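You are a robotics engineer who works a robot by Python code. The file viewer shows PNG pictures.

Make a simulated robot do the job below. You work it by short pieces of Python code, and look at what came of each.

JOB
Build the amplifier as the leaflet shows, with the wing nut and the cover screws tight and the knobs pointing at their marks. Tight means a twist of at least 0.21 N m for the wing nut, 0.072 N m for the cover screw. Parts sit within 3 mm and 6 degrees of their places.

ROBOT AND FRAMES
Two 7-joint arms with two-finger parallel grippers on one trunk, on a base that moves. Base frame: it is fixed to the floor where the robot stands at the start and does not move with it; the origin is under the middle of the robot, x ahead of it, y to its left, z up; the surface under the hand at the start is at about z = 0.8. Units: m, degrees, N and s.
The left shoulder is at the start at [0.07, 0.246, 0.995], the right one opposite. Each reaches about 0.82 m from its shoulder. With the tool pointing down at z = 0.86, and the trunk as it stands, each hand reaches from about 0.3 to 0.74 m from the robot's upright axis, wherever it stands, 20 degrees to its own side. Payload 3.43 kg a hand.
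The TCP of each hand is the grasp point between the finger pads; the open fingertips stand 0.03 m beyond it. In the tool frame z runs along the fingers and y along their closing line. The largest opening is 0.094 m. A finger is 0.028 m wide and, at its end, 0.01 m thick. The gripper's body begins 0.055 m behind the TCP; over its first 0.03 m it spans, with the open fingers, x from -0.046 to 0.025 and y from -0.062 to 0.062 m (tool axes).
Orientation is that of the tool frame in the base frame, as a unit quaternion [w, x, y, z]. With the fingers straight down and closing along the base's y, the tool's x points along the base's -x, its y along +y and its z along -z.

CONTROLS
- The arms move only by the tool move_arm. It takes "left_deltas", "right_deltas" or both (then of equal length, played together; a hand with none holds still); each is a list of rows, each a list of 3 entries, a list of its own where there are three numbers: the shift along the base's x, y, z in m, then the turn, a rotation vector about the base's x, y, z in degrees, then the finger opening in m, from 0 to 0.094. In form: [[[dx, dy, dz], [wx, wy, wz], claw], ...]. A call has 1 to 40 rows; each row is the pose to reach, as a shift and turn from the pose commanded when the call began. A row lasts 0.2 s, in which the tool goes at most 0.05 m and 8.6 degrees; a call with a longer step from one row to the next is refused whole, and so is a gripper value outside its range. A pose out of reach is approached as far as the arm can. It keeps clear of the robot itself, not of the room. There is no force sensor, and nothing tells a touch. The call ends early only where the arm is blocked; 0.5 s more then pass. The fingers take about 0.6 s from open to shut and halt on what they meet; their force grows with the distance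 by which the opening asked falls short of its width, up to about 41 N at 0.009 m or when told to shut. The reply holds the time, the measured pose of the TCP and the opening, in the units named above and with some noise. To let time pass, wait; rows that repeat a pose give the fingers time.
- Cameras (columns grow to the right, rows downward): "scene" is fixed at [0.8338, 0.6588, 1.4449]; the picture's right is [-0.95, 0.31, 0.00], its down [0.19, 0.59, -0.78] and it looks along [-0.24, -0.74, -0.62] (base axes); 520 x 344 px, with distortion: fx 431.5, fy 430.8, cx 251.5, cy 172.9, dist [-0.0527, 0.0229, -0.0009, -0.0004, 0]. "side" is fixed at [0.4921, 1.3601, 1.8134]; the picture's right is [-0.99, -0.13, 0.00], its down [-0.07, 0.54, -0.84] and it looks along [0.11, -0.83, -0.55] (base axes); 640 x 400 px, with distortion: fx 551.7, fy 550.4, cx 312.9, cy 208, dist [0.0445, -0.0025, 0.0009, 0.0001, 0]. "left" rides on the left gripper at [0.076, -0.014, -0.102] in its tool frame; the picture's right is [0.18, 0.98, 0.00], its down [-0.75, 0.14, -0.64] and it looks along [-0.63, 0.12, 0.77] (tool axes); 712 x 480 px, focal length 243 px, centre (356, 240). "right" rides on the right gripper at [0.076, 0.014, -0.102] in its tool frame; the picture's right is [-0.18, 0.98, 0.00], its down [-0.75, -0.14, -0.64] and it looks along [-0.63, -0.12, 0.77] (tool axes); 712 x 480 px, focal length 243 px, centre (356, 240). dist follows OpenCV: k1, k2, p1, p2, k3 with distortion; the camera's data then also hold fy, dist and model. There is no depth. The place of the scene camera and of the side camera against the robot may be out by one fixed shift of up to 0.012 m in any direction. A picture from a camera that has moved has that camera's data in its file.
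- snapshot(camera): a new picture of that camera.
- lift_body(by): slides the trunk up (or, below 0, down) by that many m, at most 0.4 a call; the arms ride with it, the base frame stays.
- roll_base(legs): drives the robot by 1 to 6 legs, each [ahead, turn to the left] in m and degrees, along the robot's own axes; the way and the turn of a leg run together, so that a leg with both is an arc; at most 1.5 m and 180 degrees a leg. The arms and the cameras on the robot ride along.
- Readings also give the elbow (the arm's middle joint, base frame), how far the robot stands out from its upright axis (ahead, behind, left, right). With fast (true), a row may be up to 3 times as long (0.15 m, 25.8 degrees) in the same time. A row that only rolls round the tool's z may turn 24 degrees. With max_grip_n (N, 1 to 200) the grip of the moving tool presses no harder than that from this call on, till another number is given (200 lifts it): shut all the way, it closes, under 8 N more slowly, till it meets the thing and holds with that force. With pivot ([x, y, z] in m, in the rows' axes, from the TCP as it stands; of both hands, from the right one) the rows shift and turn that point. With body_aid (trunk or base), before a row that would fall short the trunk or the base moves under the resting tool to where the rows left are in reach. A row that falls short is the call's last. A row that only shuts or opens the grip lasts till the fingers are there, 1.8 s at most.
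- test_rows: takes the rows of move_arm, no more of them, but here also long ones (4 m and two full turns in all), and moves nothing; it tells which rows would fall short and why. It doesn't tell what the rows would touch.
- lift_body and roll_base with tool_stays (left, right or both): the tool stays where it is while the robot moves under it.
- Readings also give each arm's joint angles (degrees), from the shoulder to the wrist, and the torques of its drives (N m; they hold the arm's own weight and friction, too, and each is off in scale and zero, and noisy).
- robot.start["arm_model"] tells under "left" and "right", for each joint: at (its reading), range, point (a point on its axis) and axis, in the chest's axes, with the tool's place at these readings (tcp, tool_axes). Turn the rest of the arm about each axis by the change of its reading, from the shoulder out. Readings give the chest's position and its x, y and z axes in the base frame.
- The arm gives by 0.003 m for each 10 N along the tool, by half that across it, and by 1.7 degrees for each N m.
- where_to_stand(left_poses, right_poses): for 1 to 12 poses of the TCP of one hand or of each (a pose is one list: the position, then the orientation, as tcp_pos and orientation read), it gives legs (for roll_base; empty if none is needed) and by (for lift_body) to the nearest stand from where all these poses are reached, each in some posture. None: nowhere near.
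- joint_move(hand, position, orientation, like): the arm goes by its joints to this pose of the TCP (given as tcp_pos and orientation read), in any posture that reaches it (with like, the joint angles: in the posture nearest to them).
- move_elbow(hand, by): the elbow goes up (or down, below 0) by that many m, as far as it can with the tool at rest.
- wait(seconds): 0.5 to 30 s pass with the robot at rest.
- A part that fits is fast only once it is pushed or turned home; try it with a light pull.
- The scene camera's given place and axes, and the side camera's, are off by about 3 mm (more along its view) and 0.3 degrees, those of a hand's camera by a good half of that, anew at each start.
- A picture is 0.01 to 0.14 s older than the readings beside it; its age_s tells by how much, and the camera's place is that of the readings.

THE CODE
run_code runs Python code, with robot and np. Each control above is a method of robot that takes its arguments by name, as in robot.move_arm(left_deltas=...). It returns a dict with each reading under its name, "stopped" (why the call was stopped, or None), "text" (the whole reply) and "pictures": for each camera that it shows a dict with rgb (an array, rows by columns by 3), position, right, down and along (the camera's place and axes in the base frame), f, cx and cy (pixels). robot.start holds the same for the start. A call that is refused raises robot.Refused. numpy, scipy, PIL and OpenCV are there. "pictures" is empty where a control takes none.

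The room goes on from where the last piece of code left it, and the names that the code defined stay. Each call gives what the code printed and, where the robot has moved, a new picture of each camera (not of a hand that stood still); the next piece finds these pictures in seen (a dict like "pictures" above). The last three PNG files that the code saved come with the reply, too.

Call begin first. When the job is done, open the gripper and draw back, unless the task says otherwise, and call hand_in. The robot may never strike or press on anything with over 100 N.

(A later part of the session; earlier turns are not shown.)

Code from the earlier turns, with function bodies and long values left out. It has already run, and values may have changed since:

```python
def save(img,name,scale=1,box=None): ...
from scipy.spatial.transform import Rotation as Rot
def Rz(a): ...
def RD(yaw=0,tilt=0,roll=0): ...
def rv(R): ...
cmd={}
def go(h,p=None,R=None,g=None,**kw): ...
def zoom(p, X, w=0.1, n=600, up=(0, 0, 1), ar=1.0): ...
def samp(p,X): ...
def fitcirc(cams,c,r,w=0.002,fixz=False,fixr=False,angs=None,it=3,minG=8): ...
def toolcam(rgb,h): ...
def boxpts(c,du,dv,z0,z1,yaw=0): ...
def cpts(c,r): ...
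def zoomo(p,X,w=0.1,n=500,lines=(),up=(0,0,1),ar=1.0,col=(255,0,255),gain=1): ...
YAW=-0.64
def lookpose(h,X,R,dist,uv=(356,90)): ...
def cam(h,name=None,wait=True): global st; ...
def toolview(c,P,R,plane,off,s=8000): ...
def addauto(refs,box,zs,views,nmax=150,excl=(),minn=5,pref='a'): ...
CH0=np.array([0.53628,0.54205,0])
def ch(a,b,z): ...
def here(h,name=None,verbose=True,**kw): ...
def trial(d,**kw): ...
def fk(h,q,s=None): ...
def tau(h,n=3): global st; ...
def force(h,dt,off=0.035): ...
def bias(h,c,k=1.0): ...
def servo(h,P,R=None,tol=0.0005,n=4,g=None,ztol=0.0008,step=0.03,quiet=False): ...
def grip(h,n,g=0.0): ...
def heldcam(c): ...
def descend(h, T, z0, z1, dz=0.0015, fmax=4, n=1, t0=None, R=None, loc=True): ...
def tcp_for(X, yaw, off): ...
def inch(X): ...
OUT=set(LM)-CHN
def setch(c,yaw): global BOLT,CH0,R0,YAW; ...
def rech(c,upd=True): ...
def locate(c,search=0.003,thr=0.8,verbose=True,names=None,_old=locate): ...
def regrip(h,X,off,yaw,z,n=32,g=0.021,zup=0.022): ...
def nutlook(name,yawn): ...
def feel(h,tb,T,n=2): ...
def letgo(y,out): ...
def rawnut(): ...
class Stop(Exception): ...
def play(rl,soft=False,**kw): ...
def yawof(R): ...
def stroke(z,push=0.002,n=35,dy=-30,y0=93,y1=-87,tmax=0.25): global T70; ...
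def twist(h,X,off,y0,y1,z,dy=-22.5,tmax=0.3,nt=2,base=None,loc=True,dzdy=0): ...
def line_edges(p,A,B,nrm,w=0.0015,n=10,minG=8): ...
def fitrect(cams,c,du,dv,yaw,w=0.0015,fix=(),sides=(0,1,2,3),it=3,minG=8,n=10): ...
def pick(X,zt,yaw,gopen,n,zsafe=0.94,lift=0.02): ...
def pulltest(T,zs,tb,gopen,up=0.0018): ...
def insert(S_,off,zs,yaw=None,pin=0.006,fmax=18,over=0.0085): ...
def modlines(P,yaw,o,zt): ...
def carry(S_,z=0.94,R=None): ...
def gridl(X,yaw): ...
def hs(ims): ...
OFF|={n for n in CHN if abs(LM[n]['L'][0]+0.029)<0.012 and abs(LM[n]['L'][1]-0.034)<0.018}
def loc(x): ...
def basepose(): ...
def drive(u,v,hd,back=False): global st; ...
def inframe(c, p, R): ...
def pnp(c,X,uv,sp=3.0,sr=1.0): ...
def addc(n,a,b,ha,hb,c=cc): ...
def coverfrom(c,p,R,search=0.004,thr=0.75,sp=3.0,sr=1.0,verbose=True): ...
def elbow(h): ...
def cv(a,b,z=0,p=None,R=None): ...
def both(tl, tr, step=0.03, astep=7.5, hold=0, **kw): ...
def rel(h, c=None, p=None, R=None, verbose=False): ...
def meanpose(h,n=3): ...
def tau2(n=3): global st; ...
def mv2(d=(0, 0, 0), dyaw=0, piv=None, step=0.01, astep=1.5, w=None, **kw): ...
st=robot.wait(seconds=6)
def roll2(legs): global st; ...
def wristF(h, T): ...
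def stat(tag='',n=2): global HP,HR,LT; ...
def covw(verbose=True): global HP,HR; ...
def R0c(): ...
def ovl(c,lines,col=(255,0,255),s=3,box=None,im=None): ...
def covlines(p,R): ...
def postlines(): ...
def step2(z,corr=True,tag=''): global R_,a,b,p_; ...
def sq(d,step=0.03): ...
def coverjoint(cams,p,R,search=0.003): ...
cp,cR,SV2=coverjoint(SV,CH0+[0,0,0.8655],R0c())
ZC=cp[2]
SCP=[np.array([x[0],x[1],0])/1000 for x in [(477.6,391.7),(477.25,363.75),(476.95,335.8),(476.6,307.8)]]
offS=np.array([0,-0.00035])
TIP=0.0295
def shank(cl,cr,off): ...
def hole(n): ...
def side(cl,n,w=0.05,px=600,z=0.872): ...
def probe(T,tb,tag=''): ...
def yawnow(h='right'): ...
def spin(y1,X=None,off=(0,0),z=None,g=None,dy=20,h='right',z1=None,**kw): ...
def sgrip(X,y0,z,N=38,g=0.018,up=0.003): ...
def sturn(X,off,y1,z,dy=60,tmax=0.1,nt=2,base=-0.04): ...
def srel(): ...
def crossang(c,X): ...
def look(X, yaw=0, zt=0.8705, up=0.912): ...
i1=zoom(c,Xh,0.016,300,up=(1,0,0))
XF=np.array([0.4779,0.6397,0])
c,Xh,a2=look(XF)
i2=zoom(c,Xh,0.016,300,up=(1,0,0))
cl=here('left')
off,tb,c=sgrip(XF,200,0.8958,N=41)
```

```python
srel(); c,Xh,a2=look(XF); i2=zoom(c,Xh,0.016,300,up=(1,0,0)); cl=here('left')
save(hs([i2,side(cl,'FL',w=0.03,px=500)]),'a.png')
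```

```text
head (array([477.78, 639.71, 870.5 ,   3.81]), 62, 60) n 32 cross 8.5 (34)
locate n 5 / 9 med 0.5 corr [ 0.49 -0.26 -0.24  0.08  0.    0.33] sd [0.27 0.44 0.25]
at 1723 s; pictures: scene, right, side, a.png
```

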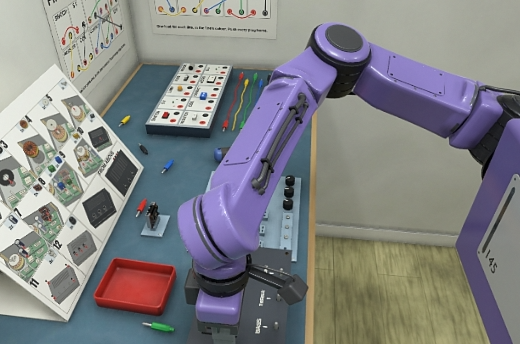

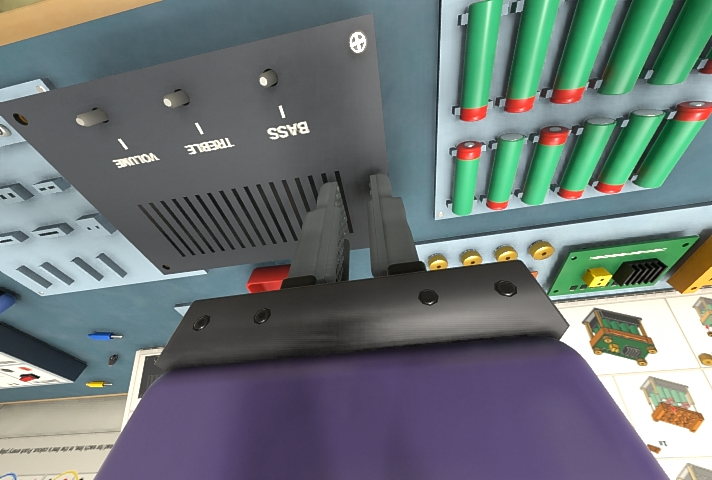

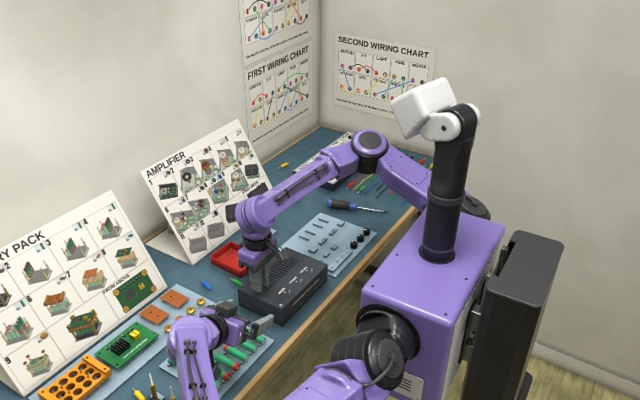

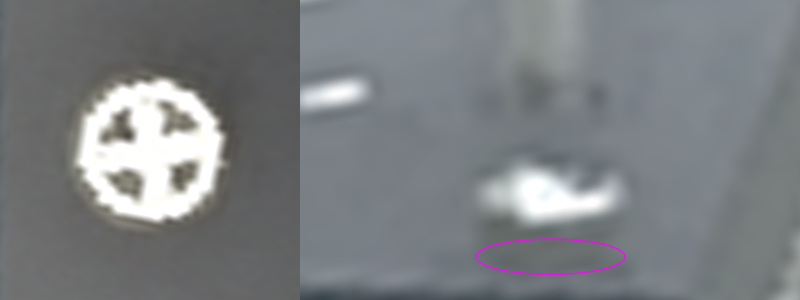

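```python
go('right',XF+[0,0,0.915],RD(0)); spin(200,dy=8)
off,tb,c=sgrip(XF,200,0.8958,N=41); print(tb[6]); out=sturn(XF,off,-40,0.8956,dy=20,nt=4,tmax=0.11)
```

```text
gap 0.0074
before [ -0.25  -0.44 895.56] grip z 895.61 off [-0.44 -0.52] n 26 F [-0.2  0.4  0.8 -0. ]
-0.03666666666666667
yaw 180 true 179.8 n 28 [  0.14  -0.02 895.68] t7 0.022 (first 0.03) wristF [-2.4 -3.3] gap 0.0074
yaw 160 true 159.9 n 28 [  0.04   0.05 895.43] t7 -0.002 (first -0.03) wristF [-0.5 -3. ] gap 0.0074
yaw 140 true 139.9 n 23 [ -0.02   0.08 895.32] t7 -0.010 (first 0.03) wristF [ 1.4 -3. ] gap 0.0074
yaw 120 true 120.0 n 22 [ -0.12  -0.04 895.87] t7 0.018 (first 0.02) wristF [2.8 0.3] gap 0.0074
yaw 100 true 100.1 n 18 [ -0.05   0.02 895.92] t7 -0.010 (first 0.02) wristF [ 1.  -2.9] gap 0.0074
yaw 80 true 80.0 n 17 [ -0.     0.15 895.91] t7 -0.022 (first 0.01) wristF [ 0.6 -3.7] gap 0.0074
yaw 60 true 60.0 n 21 [  0.01   0.15 895.57] t7 0.012 (first 0.04) wristF [ 0.8 -3.4] gap 0.0074
yaw 40 true 40.0 n 28 [  0.03   0.33 895.78] t7 0.020 (first 0.03) wristF [ 0.8 -5.9] gap 0.0073
yaw 20 true 20.0 n 24 [ -0.16   0.47 895.71] t7 0.005 (first -0.01) wristF [ 0.4 -6. ] gap 0.007
yaw -0 true 0.0 n 16 [ -0.02   0.2  895.48] t7 -0.015 (first 0.06) wristF [ 0.9 -2.9] gap 0.007
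yaw -20 true -20.0 n 8 [ -0.64   0.03 895.5 ] t7 0.005 (first 0.02) wristF [ 0.8 -2.8] gap 0.007
yaw -40 true -40.1 n 4 [ -0.93  -0.12 895.27] t7 -0.012 (first 0.03) wristF [ 0.4 -3.3] gap 0.007
at 1782 s; pictures: scene, right, side
```

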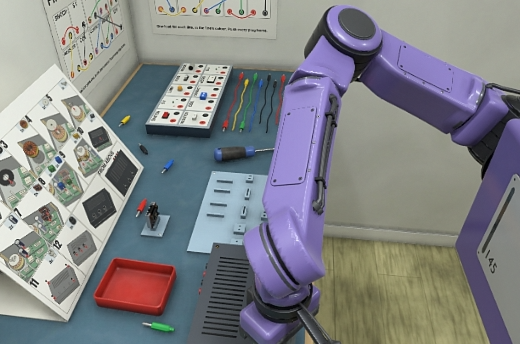

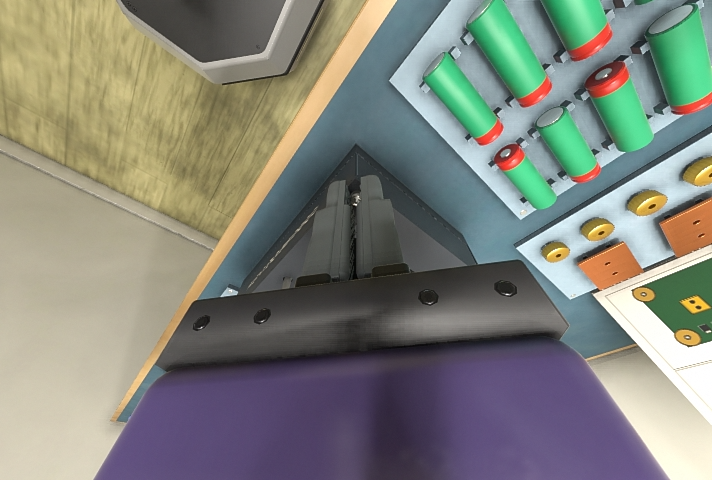

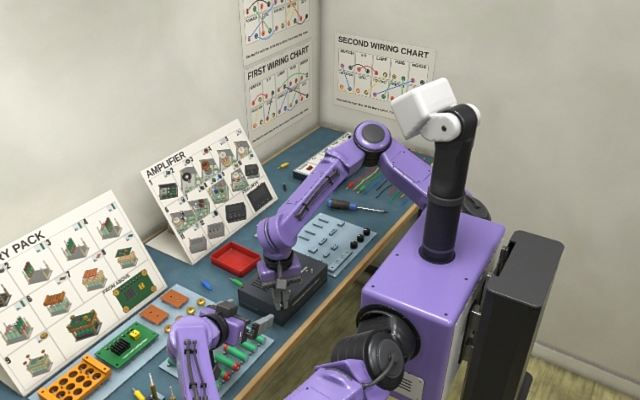

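```python
srel(); c,Xh,a2=look(XF); i2=zoom(c,Xh,0.016,300,up=(1,0,0)); cl=here('left')
save(hs([i2,side(cl,'FL',w=0.03,px=500)]),'a.png')
```

```text
head (array([477.78, 639.74, 870.5 ,   3.81]), 62, 60) n 33 cross 24.0 (32)
locate n 0 / 7 med 1.07 corr [ 0.6  -0.3   0.33 -0.11 -0.06  0.35] sd [0.3  0.4  0.28]
at 1788 s; pictures: scene, right, side, a.png
```

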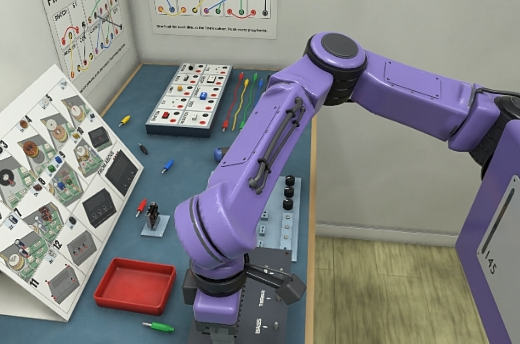

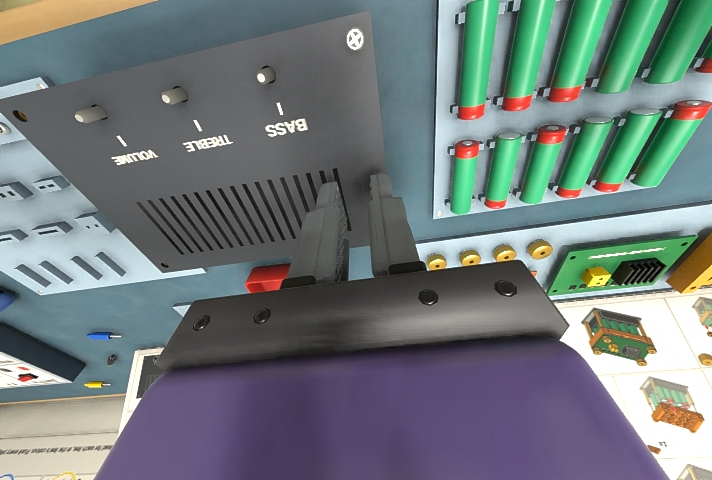

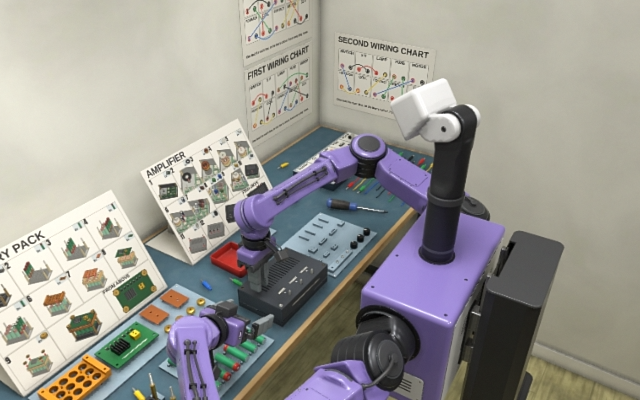

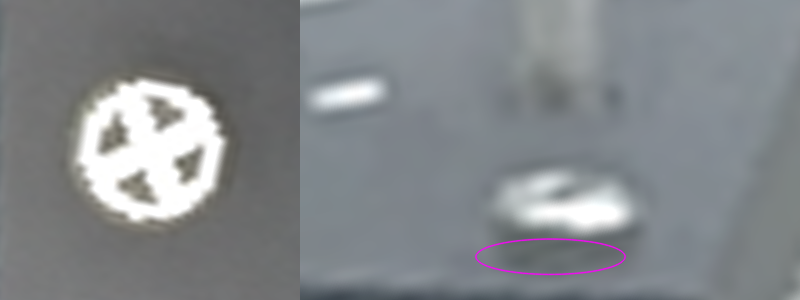

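```python
go('left',cmd['left'][0]+[0,0.07,0.06])
def spick(i,yaw=0):
    X=SCP[i]; T=tcp_for(X,yaw,offS)
    P=cmd['right'][0]; go('right',[P[0],P[1],0.935]); spin(yaw,dy=8)
    go('right',T+[0,0,0.935],RD(yaw),0.017)
    c=servo('right',T+[0,0,0.875],RD(yaw),n=2,quiet=True)
    c=servo('right',T+[0,0,0.8495],RD(yaw),n=3,step=0.01,tol=0.0006,quiet=True)
    tb=tau('right',3)
    for z in (0.8475,0.846,0.8448,0.8436):
        go('right',T+[0,0,z]); c,F=probe(T,tb)
        if F[2]>1.5 or c['P'][2]<0.8459: break
    grip('right',25); OFF.add('sc%d'%(i+1)); cg=here('right',verbose=False); off=(Rz(yaw).T@(X-cg['P']))[:2]
    print('off',np.round(off*1000,2),'z',round(cg['P'][2]*1000,2),np.round(force('right',tau('right',1)-tb),2))
    go('right',cmd['right'][0]+[0,0,0.005],step=0.002); go('right',cmd['right'][0]+[0,0,0.02],step=0.005)
    c=here('right',verbose=False); print('gap',c['gap'])
    off[1]=offS[1]-0.0001
    im=zoomo(c,c['P']+c['Rt']@[0,0,TIP],0.03,400,[np.array([c['P']+c['Rt']@[-off[0],off[1],TIP+z] for z in (0,0.0082)])],up=(1,0,0),gain=1.4)
    return off,cg['P'][2]-0.8163,im
off,tipz,im=spick(1); print(tipz)
save(im,'a.png')
```

```text
cmd [  0.    0.  847.5] at [ -0.22   0.03 847.24] n 12 F [ 0.02 -0.12  0.24  0.01] gap 0.0173
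 cmd [  0.   0. 846.] at [ -0.13   0.16 845.84] n 13 F [0.21 0.11 2.05 0.  ] gap 0.0176
gap 0.0081
off [ 0.81 -0.1 ] z 845.91 [-0.18 -0.59  2.78  0.01]
gap 0.0081
0.02961205410547907
at 1808 s; pictures: scene, right, left, side, a.png
```

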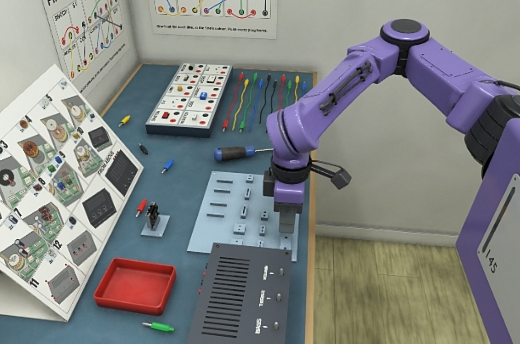

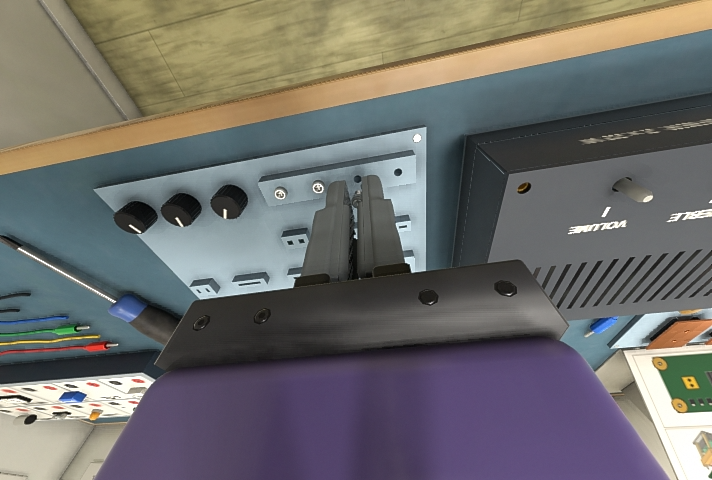

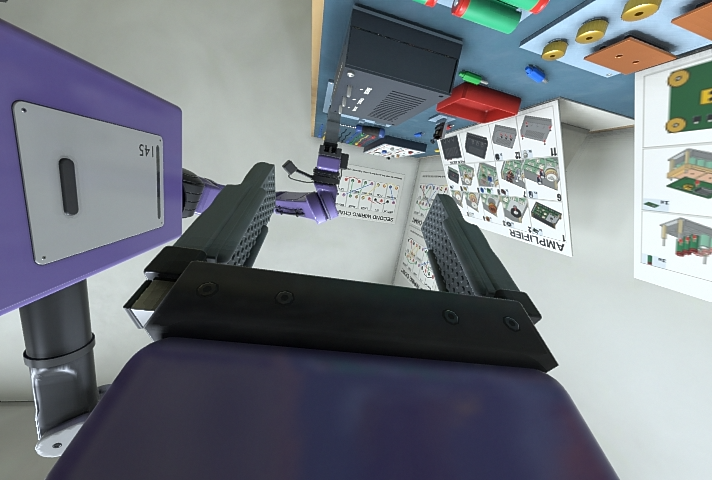

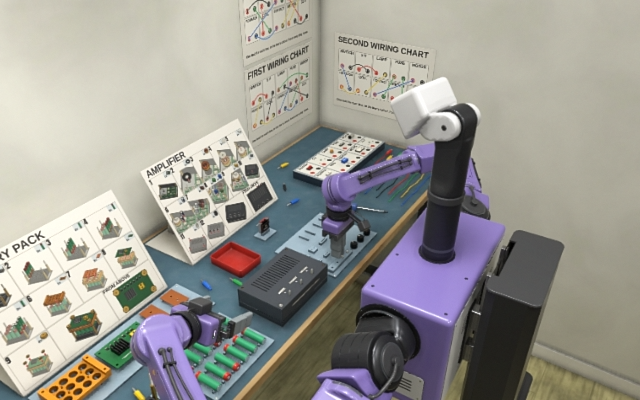

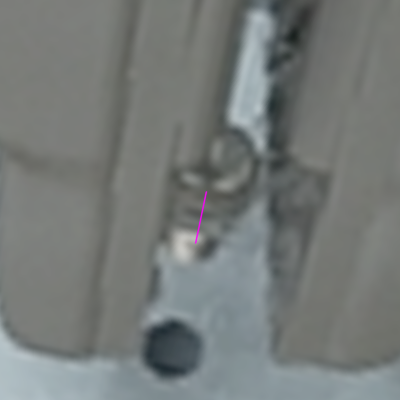

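```python
def sight(n,yaw=0,up=0.925):
    X=hole(n); P=cmd['right'][0]; go('right',[P[0],P[1],max(P[2],0.935)]); 
    Pt=np.array([X[0],X[1],up])-Rz(yaw)@np.array([-0.0754,0.0133,0])
    go('right',[Pt[0],Pt[1],0.935]); spin(yaw,dy=8); go('right',Pt)
    c=here('right',verbose=False)
    r1=fitcirc([c],X+[0,0,0.8622],0.0018,w=0.0008,fixz=True); r2=fitcirc([c],X+[0,0,ZC],0.00305,w=0.0008,fixz=True)
    print(n,'n',c['n'],'post',r1,'cover',r2,'model',np.round(X*1000,2))
    return np.array([r1[0][0],r1[0][1],0])/1000,zoomo(c,X+[0,0,0.8622],0.016,300,cpts(r1[0][:3]/1000,0.0019),up=(1,0,0))
XR,im=sight('RR',yaw=180); save(im,'a.png')
go('right',XR+[0,0,0.92])
for y in (180,220,260):
    spin(y,dy=8); c=here('right'); print(y,st['right_joint angles'])
```

```text
RR n 27 post (array([596.66, 445.89, 862.2 ,   1.96]), 61, 60) cover (array([596.49, 444.91, 865.46,   2.83]), 46, 59) model [596.6  445.63   0.  ]
locate n 22 / 26 med 0.16 corr [-0.23  0.54 -0.46 -0.56  0.18 -0.06] sd [0.14 0.13 0.17]
180 [80.1, 42.3, 106.9, 98.6, -51.1, -126.5, -79.2]
locate n 26 / 26 med 0.17 corr [-0.45  0.3  -0.95 -0.03  0.09  0.03] sd [0.11 0.09 0.14]
220 [74.0, 40.3, 115.0, 97.9, -50.8, -134.2, -115.7]
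locate n 14 / 14 med 0.22 corr [ 0.18  1.11 -1.29 -0.12 -0.15  0.06] sd [0.12 0.08 0.18]
260 [69.7, 38.7, 120.3, 98.0, -50.4, -139.7, -152.2]
at 1823 s; pictures: scene, right, side, a.png
```

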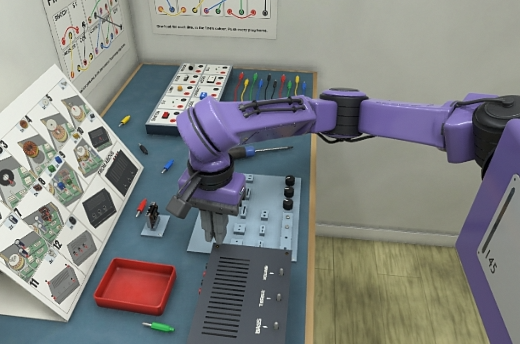

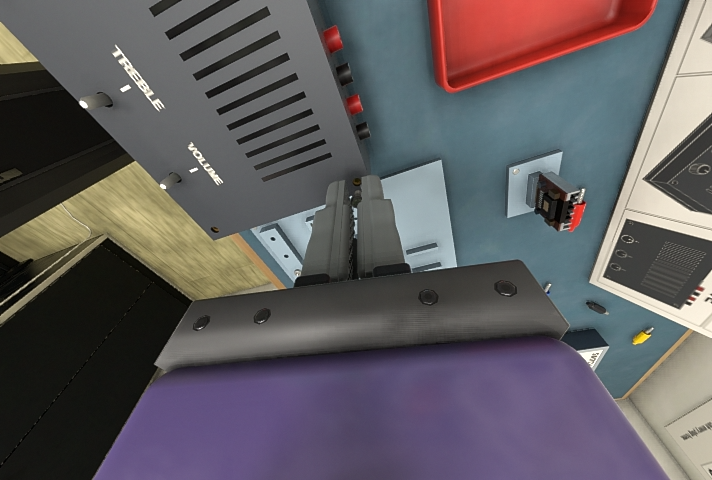

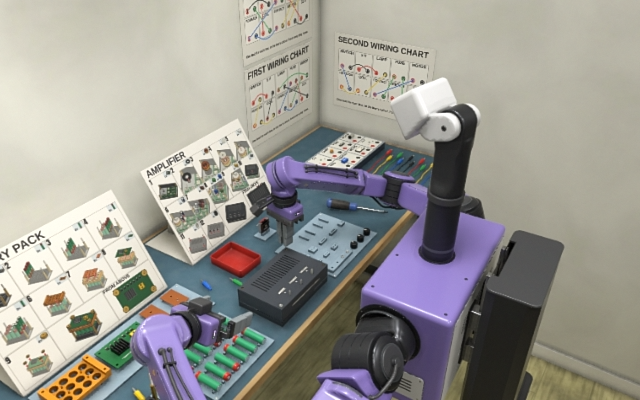

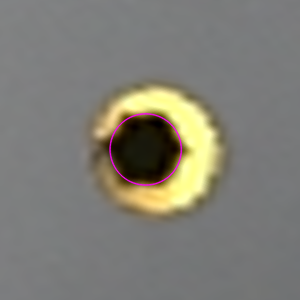

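```python
def sinsert(X,off,yaw):
    T=tcp_for(X,yaw,off); R=RD(yaw); spin(yaw,dy=8)
    c=servo('right',T+[0,0,0.912],R,n=2,step=0.015,quiet=True)
    c=servo('right',T+[0,0,0.9055],R,n=4,tol=0.0005,quiet=True)
    tb=tau('right',3); z=0.9055
    for k in range(22):
        z=max(z-0.0016,0.894); go('right',T+[0,0,z],R); c,F=probe(T,tb)
        e=c['P']-T; zc=c['P'][2]
        if F[2]>2.2:
            if zc<0.8982: return True,tb,c
            # resting on a rim: ease off and shift to the middle
            cmd['right'][0][:2]+=0.6*e[:2]; z=zc+0.0022; print('   rim')
        elif zc>0.8995: cmd['right'][0][:2]+=0.35*e[:2]
    return False,tb,c
ok,tb,c=sinsert(XR,off,220); print(ok)
```

```text
cmd [  0.    0.  903.9] at [ -0.21   0.13 904.09] n 25 F [ 0.48  0.3  -0.41 -0.02] gap 0.0081
 cmd [  0.    0.  902.3] at [ -0.07   0.12 903.26] n 25 F [ 0.29  0.19 -0.13  0.  ] gap 0.0081
 cmd [  0.    0.  900.7] at [  0.15  -0.81 900.85] n 25 F [-0.06  0.13  0.08  0.  ] gap 0.0081
 cmd [  0.    0.  899.1] at [  0.34   0.43 899.59] n 24 F [-0.14 -0.21 -0.    0.04] gap 0.0081
 cmd [  0.    0.  897.5] at [  0.38   0.51 898.44] n 24 F [ 0.04 -0.09  0.18  0.02] gap 0.0081
 cmd [  0.    0.  895.9] at [  0.22   0.44 897.43] n 25 F [-0.4  -0.12  0.07  0.  ] gap 0.0081
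 cmd [  0.    0.  894.3] at [  0.13   0.43 897.45] n 24 F [ 0.16 -0.47  4.42 -0.01] gap 0.0081
True
at 1840 s; pictures: scene, right, side
```

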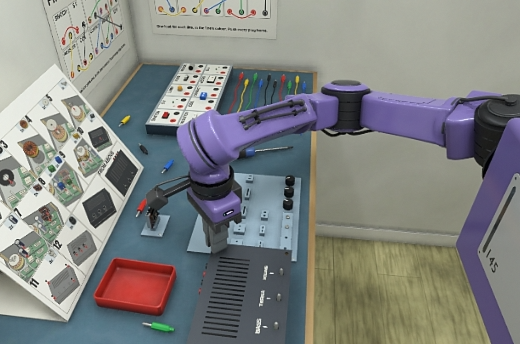

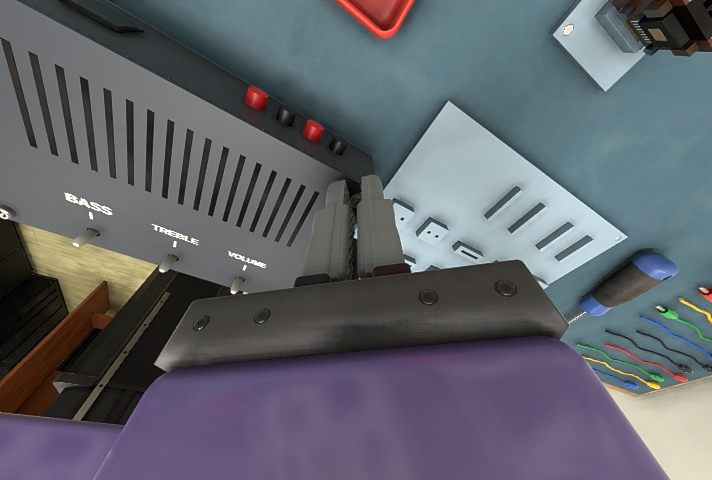

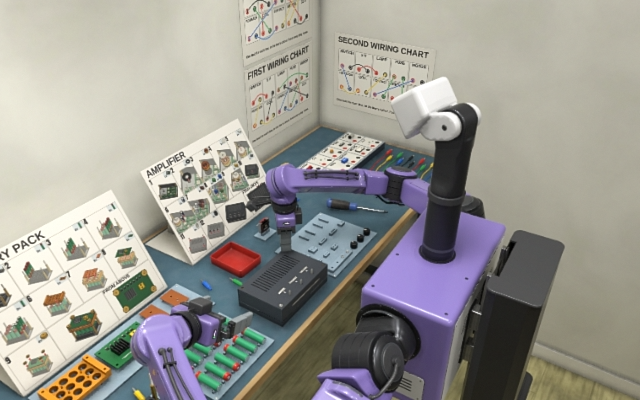

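```python
out=sturn(XR,off,-50,0.895,dy=68)
srel(); c,Xh,a1=look(XR); XR=np.array([Xh[0],Xh[1],0])
def strokes(X,a0,ns,y0=220,y1=-50,z=0.8961,lookyaw=0):
    tot=0
    for k in range(ns):
        go('right',X+[0,0,0.915]); spin(y0,dy=8)
        off,tb,c=sgrip(X,y0,z,N=40); out=sturn(X,off,y1,z-0.0004,dy=135,nt=1,tmax=0.2)
        srel(); c,Xh,a1=look(X,yaw=lookyaw); X=np.array([Xh[0],Xh[1],0])*0.6+0.4*X
        lost=(a1-(a0-(y0-y1))+15)%90-15; print('== stroke',k,'lost (mod 90) %.0f'%lost); a0=a1
        if lost>25: break
    return X,a0
XR,a1=strokes(XR,a1,2)
```

```text
yaw 152 true 151.7 n 5 [  0.48  -0.49 897.85] t7 -0.005 (first 0.05) wristF [-0.5 -0.3] gap 0.0081
yaw 84 true 83.9 n 8 [  0.47  -0.67 897.78] t7 0.000 (first -0.02) wristF [-0.2 -3.1] gap 0.0081
yaw 16 true 15.9 n 19 [ -0.17  -0.02 896.92] t7 0.030 (first 0.05) wristF [ 0.4 -2.8] gap 0.0081
yaw -50 true -50.3 n 7 [ -0.16   0.04 896.77] t7 0.003 (first 0.02) wristF [ 0.7 -0.2] gap 0.0081
head (array([597.02, 445.83, 870.5 ,   3.95]), 62, 60) n 0 cross 41.6 (29)
gap 0.0078
before [  0.55   0.14 895.79] grip z 895.50 off [ 0.59 -0.08] n 24 F [-1.7  1.1 -2.6  0. ]
yaw 85 true 85.0 n 7 [  0.21  -0.77 895.96] t7 0.007 (first 0.02) wristF [-2.2  0.7] gap 0.0077
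yaw -50 true -49.9 n 8 [ -0.21   0.29 895.4 ] t7 0.000 (first 0.04) wristF [-1.7  0.9] gap 0.0077
head (array([596.44, 445.3 , 870.5 ,   3.94]), 62, 60) n 0 cross 53.2 (31)
== stroke 0 lost (mod 90) 12
gap 0.0077
before [  0.2    0.35 896.51] grip z 896.48 off [ 0.34 -0.04] n 24 F [ 1.1  1.2 -1.3 -0. ]
yaw 85 true 84.9 n 8 [  0.51   0.34 896.92] t7 0.003 (first 0.00) wristF [2.  2.2] gap 0.0077
yaw -50 true -49.6 n 8 [  0.37   0.26 895.88] t7 -0.020 (first 0.00) wristF [-0.  -0.3] gap 0.0077
head (array([597.43, 445.94, 870.5 ,   3.86]), 61, 60) n 0 cross 59.6 (32)
== stroke 1 lost (mod 90) 6
at 1919 s; pictures: scene, right, side
```

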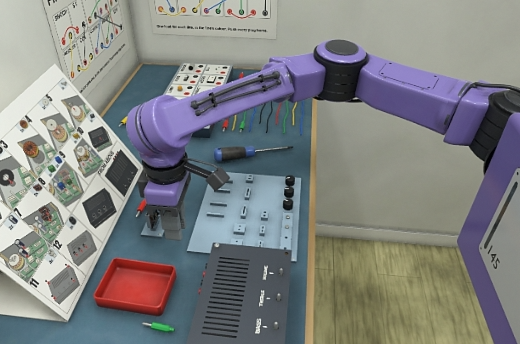

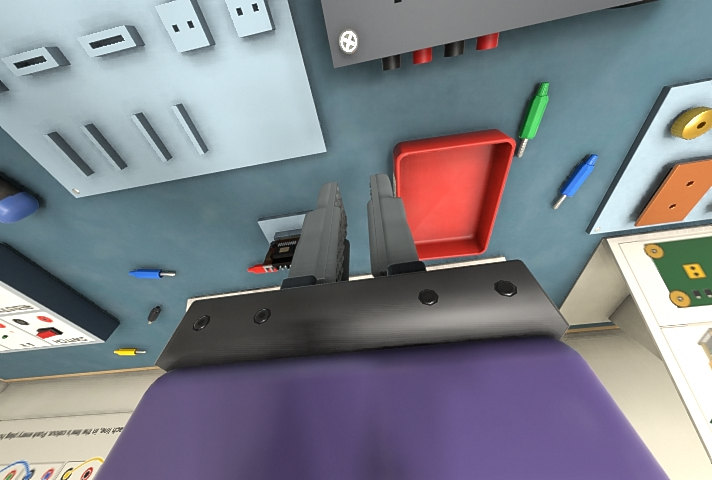

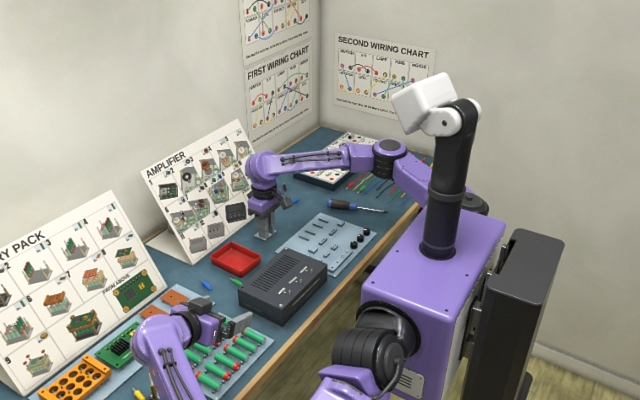

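```python
c,Xh,a1=look(XR,yaw=180); XR=np.array([Xh[0],Xh[1],0])
XR,a1=strokes(XR,a1,3,y0=215,y1=-25,lookyaw=180,z=0.8959)
cl=here('left'); save(hs([zoom(here('right'),XR+[0,0,0.87],0.016,300,up=(1,0,0))]),'a.png')
```

```text
head (array([597.23, 445.94, 870.5 ,   3.87]), 62, 60) n 25 cross 60.1 (32)
gap 0.0078
before [  0.01   0.01 895.73] grip z 895.99 off [ 0.03 -0.22] n 26 F [-1.1 -0.1 -2.   0. ]
yaw 80 true 80.0 n 8 [ -0.18  -0.45 896.44] t7 -0.003 (first 0.04) wristF [ 2.7 -2.1] gap 0.0078
yaw -25 true -25.0 n 8 [ -0.51   0.09 895.51] t7 0.020 (first 0.04) wristF [-0.6 -2.8] gap 0.0078
head (array([596.93, 445.89, 870.5 ,   3.88]), 59, 60) n 25 cross 88.8 (32)
== stroke 0 lost (mod 90) -1
gap 0.0072
before [  0.03   0.53 895.68] grip z 896.06 off [ 0.38 -0.14] n 25 F [-0.9 -1.6  2.   0. ]
yaw 80 true 80.1 n 8 [  0.13  -0.41 896.81] t7 -0.013 (first 0.02) wristF [-0.5  0.2] gap 0.0072
yaw -25 true -25.2 n 8 [ -0.03  -0.02 895.98] t7 0.013 (first 0.02) wristF [-4.1 -0.6] gap 0.0071
head (array([597.05, 445.99, 870.5 ,   3.87]), 62, 60) n 25 cross 38.6 (31)
== stroke 1 lost (mod 90) 10
gap 0.0077
before [  0.01  -0.31 896.24] grip z 896.29 off [-0.2  -0.19] n 25 F [-0.3  1.8  2.6  0. ]
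yaw 80 true 79.8 n 8 [ -0.08  -0.76 896.68] t7 0.020 (first 0.03) wristF [5.2 1.5] gap 0.0077
yaw -25 true -24.7 n 8 [ -0.36  -0.02 895.64] t7 0.030 (first 0.08) wristF [-0.3 -0.4] gap 0.0074
head (array([597.17, 445.9 , 870.5 ,   3.81]), 62, 60) n 26 cross 3.9 (36)
== stroke 2 lost (mod 90) 25
locate n 9 / 10 med 0.2 corr [ 0.52 -0.26  0.52 -0.23 -0.21  0.24] sd [0.28 0.44 0.29]
locate n 26 / 31 med 0.36 corr [-0.    0.7  -0.13 -0.83  0.35 -0.53] sd [0.08 0.09 0.1 ]
at 2014 s; pictures: scene, right, side, a.png
```

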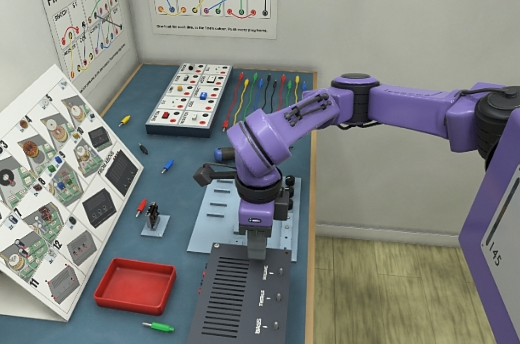

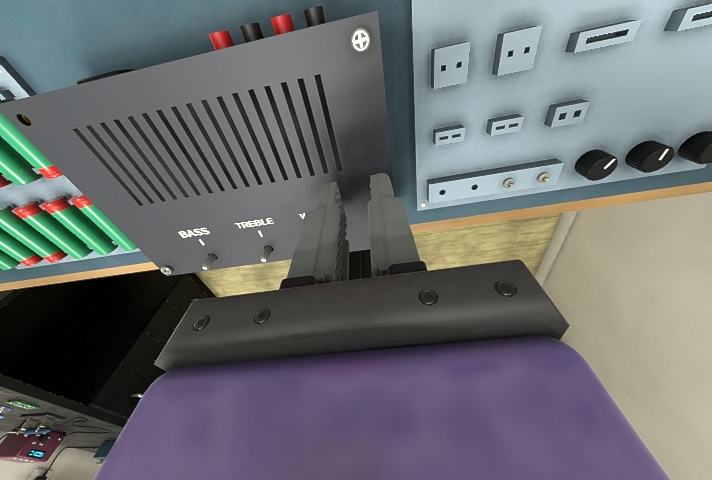

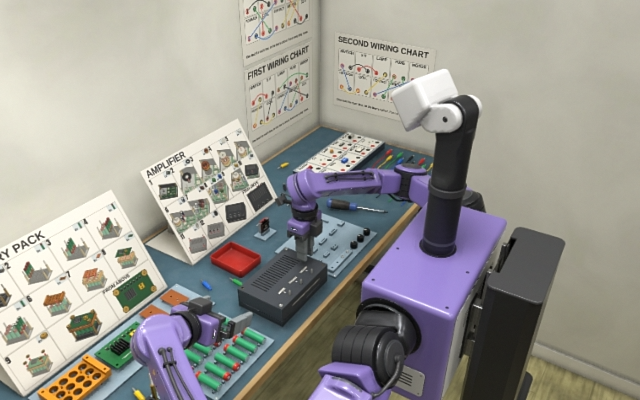

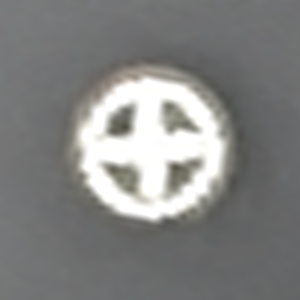

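```python
def refresh():
    global cp,cR
    cs=[]
    for P,y in [([0.56,0.44,0.935],0),([0.56,0.64,0.935],0),([0.54,0.66,0.935],70)]:
        go('right',[cmd['right'][0][0],cmd['right'][0][1],0.935]); spin(y,dy=8); go('right',P); cs.append(locate(cam('right'),names=OUT,verbose=False))
    Lc=Rz(YAW0).T@(cp0-CH00)
    p0=CH0+Rz(YAW)@Lc; R0_=Rz(YAW-YAW0)@cR0
    cp,cR,_=coverjoint(cs,p0,R0_)
    dy=rv(cR@R0_.T)[2]; new=cp-Rz(YAW+dy)@Lc; new[2]=0
    print('moved',np.round((new-CH0)*1000,2),round(dy,2),'z %.2f'%(cp[2]*1000),'rpy',np.round(Rot.from_matrix(cR).as_euler('xyz',degrees=True),2)); setch(new,YAW+dy)
YAW0=-0.8940430865886537; cp0=cp.copy(); cR0=cR.copy(); CH00=cp0-Rz(YAW0)@np.array([0.00016,-0.00019,cp0[2]]); print(CH00,CH0)
refresh()
off,tipz,im=spick(2)
XR2,im2=sight('RL',yaw=180); save(hs([im,im2]),'a.png')
go('right',XR2+[0,0,0.92])
for y in (180,215):
    spin(y,dy=8); c=here('right'); print(y,st['right_joint angles'])
```

```text
[0.5367 0.5422 0.    ] [0.5372 0.5426 0.    ]
obs [(24, 5), (22, 17), (12, 12)] rms 0.58 sd [0.07 0.09 0.13 0.07 0.08 0.03]
moved [-0.32 -0.27  0.  ] 0.2 z 865.29 rpy [-0.1   0.04 -0.81]
 cmd [  0.    0.  847.5] at [  0.09   0.9  847.35] n 11 F [-0.15 -0.05  0.03  0.05] gap 0.0168
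 cmd [  0.   0. 846.] at [  0.27  -0.15 846.26] n 11 F [ 0.03  0.   -0.25  0.04] gap 0.0168
 cmd [  0.    0.  844.8] at [  0.33  -0.08 845.79] n 11 F [ 0.22 -0.33  1.64  0.05] gap 0.0168
gap 0.008
off [-0.26 -0.36] z 845.83 [-0.24  0.26 -0.15  0.04]
gap 0.008
RL n 29 post (array([599.25, 637.41, 862.2 ,   1.98]), 62, 60) cover (array([599.29, 637.1 , 865.46,   3.19]), 49, 51) model [599.16 637.55   0.  ]
locate n 25 / 29 med 0.14 corr [ 0.14 -0.62  0.3  -0.49 -0.15 -0.37] sd [0.12 0.09 0.15]
180 [74.3, 6.9, 114.2, 76.1, -60.1, -136.1, -64.6]
locate n 7 / 10 med 0.32 corr [-0.14 -0.67  0.59 -0.5  -0.24 -0.17] sd [0.16 0.18 0.23]
215 [73.4, 6.4, 115.3, 76.0, -60.3, -137.7, -99.1]
at 2065 s; pictures: scene, right, side, a.png
```

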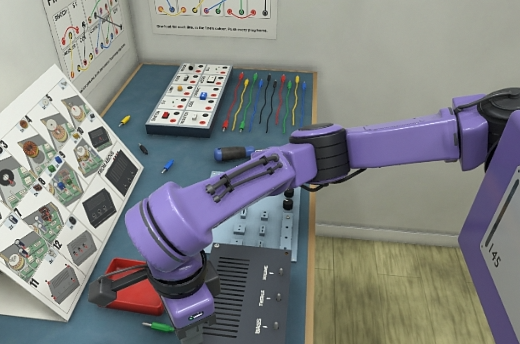

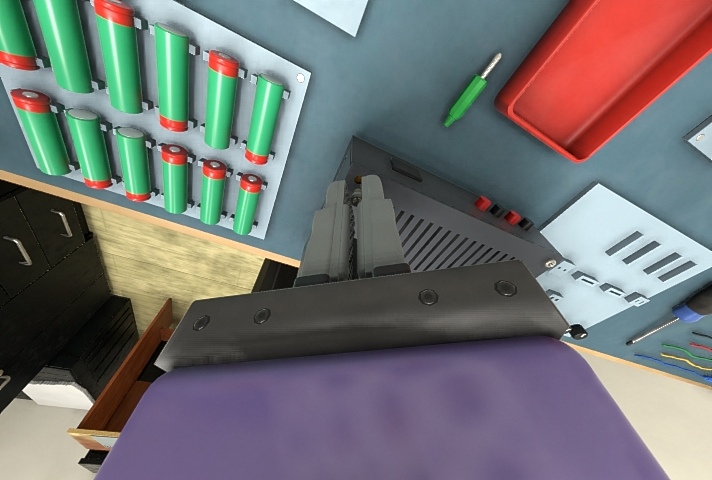

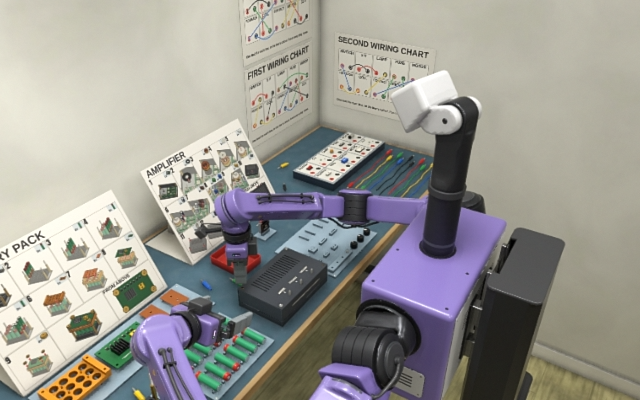

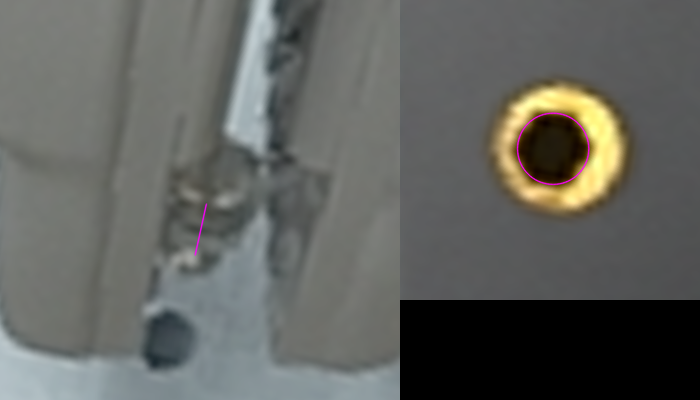

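```python
ok,tb,c=sinsert(XR2,off,180); print(ok)
if ok:
    out=sturn(XR2,off,-60,cmd['right'][0][2]+0.0005,dy=80)
    srel(); c,Xh,a1=look(XR2,yaw=180); XR2=np.array([Xh[0],Xh[1],0])
```

```text
cmd [  0.    0.  903.9] at [  0.78  -0.86 903.99] n 19 F [ 0.03  0.24 -0.11 -0.01] gap 0.008
 cmd [  0.    0.  902.3] at [  0.87  -0.7  903.05] n 18 F [-0.02  0.06  0.18  0.  ] gap 0.008
 cmd [  0.    0.  900.7] at [  1.05  -0.31 901.56] n 18 F [0.14 0.29 0.01 0.02] gap 0.008
 cmd [  0.    0.  899.1] at [  1.33  -0.18 900.49] n 19 F [-0.    0.11 -0.08  0.02] gap 0.008
 cmd [  0.    0.  897.5] at [  0.2    0.23 897.79] n 18 F [-0.45  1.01 -0.99  0.02] gap 0.0079
 cmd [  0.    0.  895.9] at [  0.03   0.27 897.67] n 18 F [ 2.23  0.56  2.77 -0.  ] gap 0.0079
True
yaw 100 true 99.8 n 19 [ -0.21   0.21 897.32] t7 0.002 (first 0.05) wristF [3.  0.7] gap 0.008
yaw 20 true 19.6 n 28 [  0.06   0.21 896.99] t7 0.010 (first 0.03) wristF [ 2.7 -2.2] gap 0.008
yaw -60 true -60.3 n 15 [  0.14   0.6  896.95] t7 0.022 (first 0.05) wristF [-0.  -2.8] gap 0.008
head (array([599.33, 637.57, 870.5 ,   3.91]), 61, 60) n 26 cross 33.0 (37)
at 2105 s; pictures: scene, right, side
```

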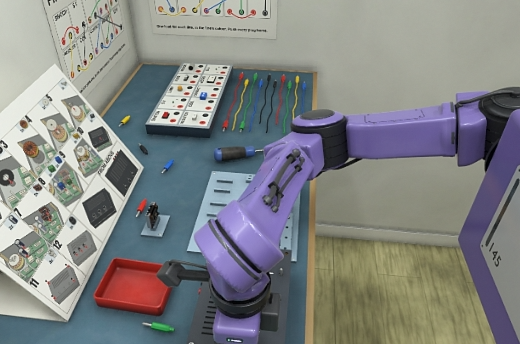

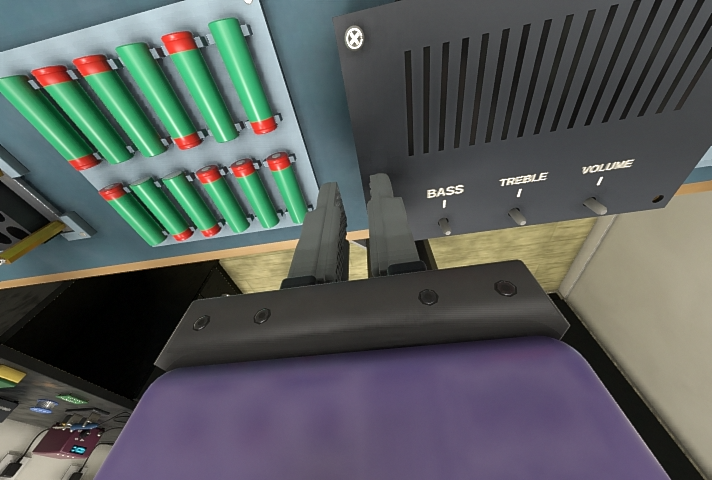

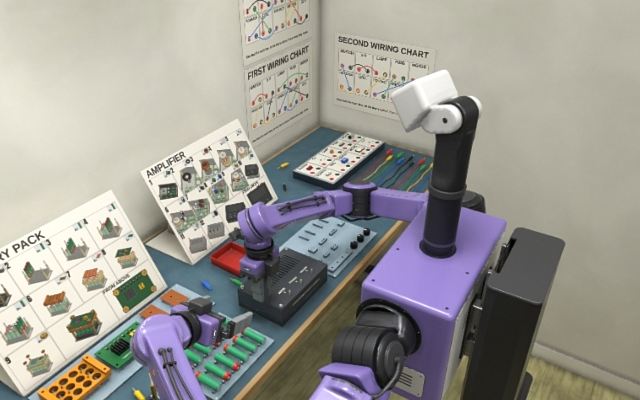

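```python
XR2,a1=strokes(XR2,a1,5,y0=180,y1=-60,lookyaw=180,z=0.8960)
```

```text
gap 0.0078
before [ -0.03   0.15 895.9 ] grip z 895.90 off [-0.01 -0.35] n 19 F [-0.4 -1.   0.4  0. ]
yaw 45 true 44.5 n 28 [  0.06   0.01 895.38] t7 0.013 (first 0.07) wristF [-2.8 -3.9] gap 0.0078
yaw -60 true -60.1 n 12 [  0.13   0.33 895.49] t7 0.000 (first 0.03) wristF [-3.1 -4.1] gap 0.0078
head (array([599.28, 637.53, 870.5 ,   3.89]), 61, 60) n 24 cross 65.1 (32)
== stroke 0 lost (mod 90) 2
gap 0.0077
before [ -0.1   -0.92 895.82] grip z 895.64 off [-0.23 -0.41] n 19 F [-0.5  1.3  1.5 -0. ]
yaw 45 true 45.1 n 29 [  0.11   0.02 895.14] t7 -0.007 (first 0.05) wristF [ 0.1 -0.6] gap 0.0077
yaw -60 true -60.2 n 13 [  0.21   0.24 895.04] t7 0.017 (first 0.02) wristF [ 0.7 -2.5] gap 0.0077
head (array([599.31, 637.51, 870.5 ,   3.87]), 62, 60) n 26 cross 13.4 (34)
== stroke 1 lost (mod 90) 8
gap 0.0075
before [ -0.83   0.02 896.55] grip z 896.54 off [-0.76 -0.31] n 17 F [-1.2 -0.9  1.2 -0. ]
yaw 45 true 44.8 n 28 [  0.09   0.23 895.89] t7 0.020 (first 0.05) wristF [4.1 1.5] gap 0.0075
yaw -60 true -60.2 n 14 [  0.12   0.26 895.73] t7 0.020 (first 0.07) wristF [ 2.  -1.8] gap 0.0075
head (array([599.27, 637.52, 870.5 ,   3.84]), 62, 60) n 27 cross 48.0 (34)
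== stroke 2 lost (mod 90) 5
gap 0.0079
before [ -0.02   0.04 895.54] grip z 895.52 off [ 0.25 -0.28] n 17 F [-0.4 -0.7  0.6  0. ]
yaw 45 true 44.7 n 29 [  0.14   0.28 894.7 ] t7 0.027 (first 0.07) wristF [ 2.6 -1.7] gap 0.0079
yaw -60 true -60.1 n 12 [  0.22   0.06 894.75] t7 0.013 (first 0.07) wristF [-0.4 -3.4] gap 0.0079
head (array([599.36, 637.47, 870.5 ,   3.84]), 62, 60) n 27 cross 80.1 (34)
== stroke 3 lost (mod 90) 2
gap 0.0074
before [ -0.6    0.12 895.97] grip z 896.18 off [-0.58 -0.23] n 17 F [-1.6 -2.3  1.3  0.1]
yaw 45 true 45.1 n 30 [ -0.18  -0.23 895.57] t7 -0.030 (first 0.04) wristF [0.  3.1] gap 0.0074
yaw -60 true -59.8 n 13 [  0.02   0.38 895.78] t7 0.050 (first 0.03) wristF [-4.6  0. ] gap 0.0074
head (array([599.26, 637.5 , 870.5 ,   3.8 ]), 62, 60) n 26 cross 20.0 (35)
== stroke 4 lost (mod 90) -0
at 2245 s; pictures: scene, right, side
```

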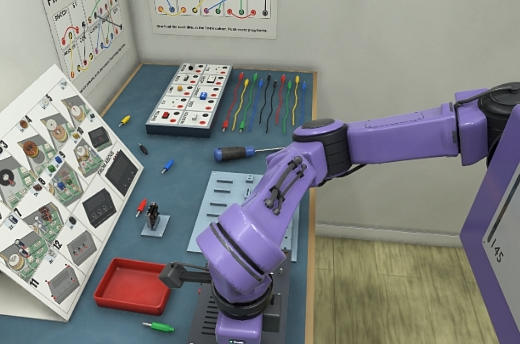

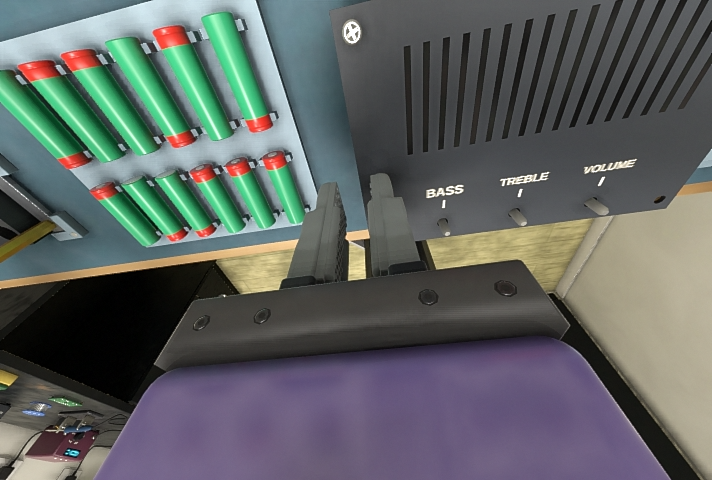

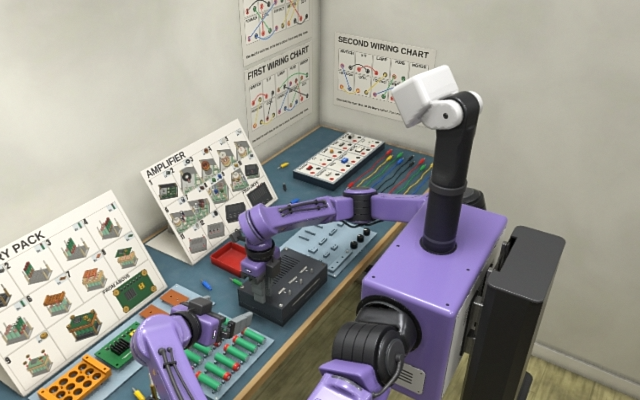

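```python
XR2,a1=strokes(XR2,a1,1,y0=180,y1=135,lookyaw=180,z=0.8958)
```

```text
gap 0.0073
before [ -0.07  -0.65 896.85] grip z 896.35 off [ 0.05 -0.45] n 18 F [-0.7  0.5 -0.5 -0. ]
yaw 135 true 135.2 n 19 [ -0.04   0.13 896.27] t7 0.027 (first 0.08) wristF [-1.8 -2.4] gap 0.0074
head (array([599.27, 637.51, 870.5 ,   3.79]), 62, 60) n 24 cross 73.9 (36)
== stroke 0 lost (mod 90) 9
at 2264 s; pictures: scene, side
```

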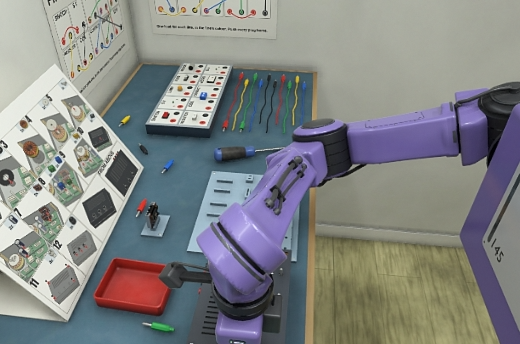

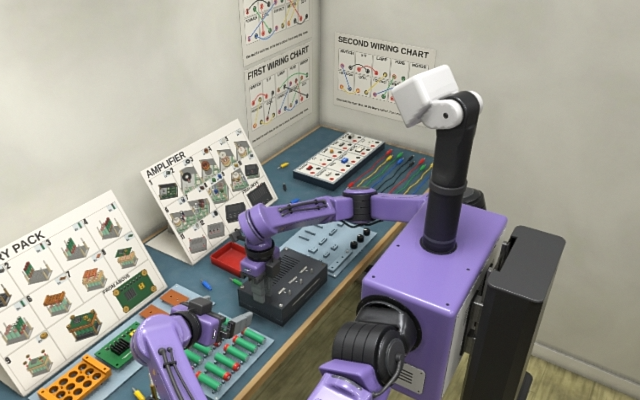

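```python
for k in range(4):
    a0=a1; XR2,a1=strokes(XR2,a1,1,y0=180,y1=110,lookyaw=180,z=0.8956)
    t=(a0-a1+10)%90-10; print('turned',round(t))
    if t<20: break
```

```text
gap 0.0074
before [  0.36   0.2  896.21] grip z 896.56 off [ 0.47 -0.28] n 17 F [ 0.6  0.1  0.4 -0. ]
yaw 110 true 110.0 n 17 [ -0.1    0.04 896.04] t7 0.097 (first 0.10) wristF [-0.5 -0.7] gap 0.0072
head (array([599.37, 637.52, 870.5 ,   3.83]), 62, 60) n 27 cross 48.8 (34)
== stroke 0 lost (mod 90) 45
turned 25
gap 0.007
before [  0.67  -0.02 895.4 ] grip z 895.70 off [ 0.27 -0.07] n 17 F [ 2.2  1.2 -1.1  0. ]
yaw 110 true 109.9 n 19 [ -0.13  -0.11 895.6 ] t7 0.023 (first 0.06) wristF [3.6 1.4] gap 0.0073
head (array([599.37, 637.48, 870.5 ,   3.86]), 62, 60) n 27 cross 32.8 (35)
== stroke 0 lost (mod 90) 54
turned 16
at 2300 s; pictures: scene, side
```

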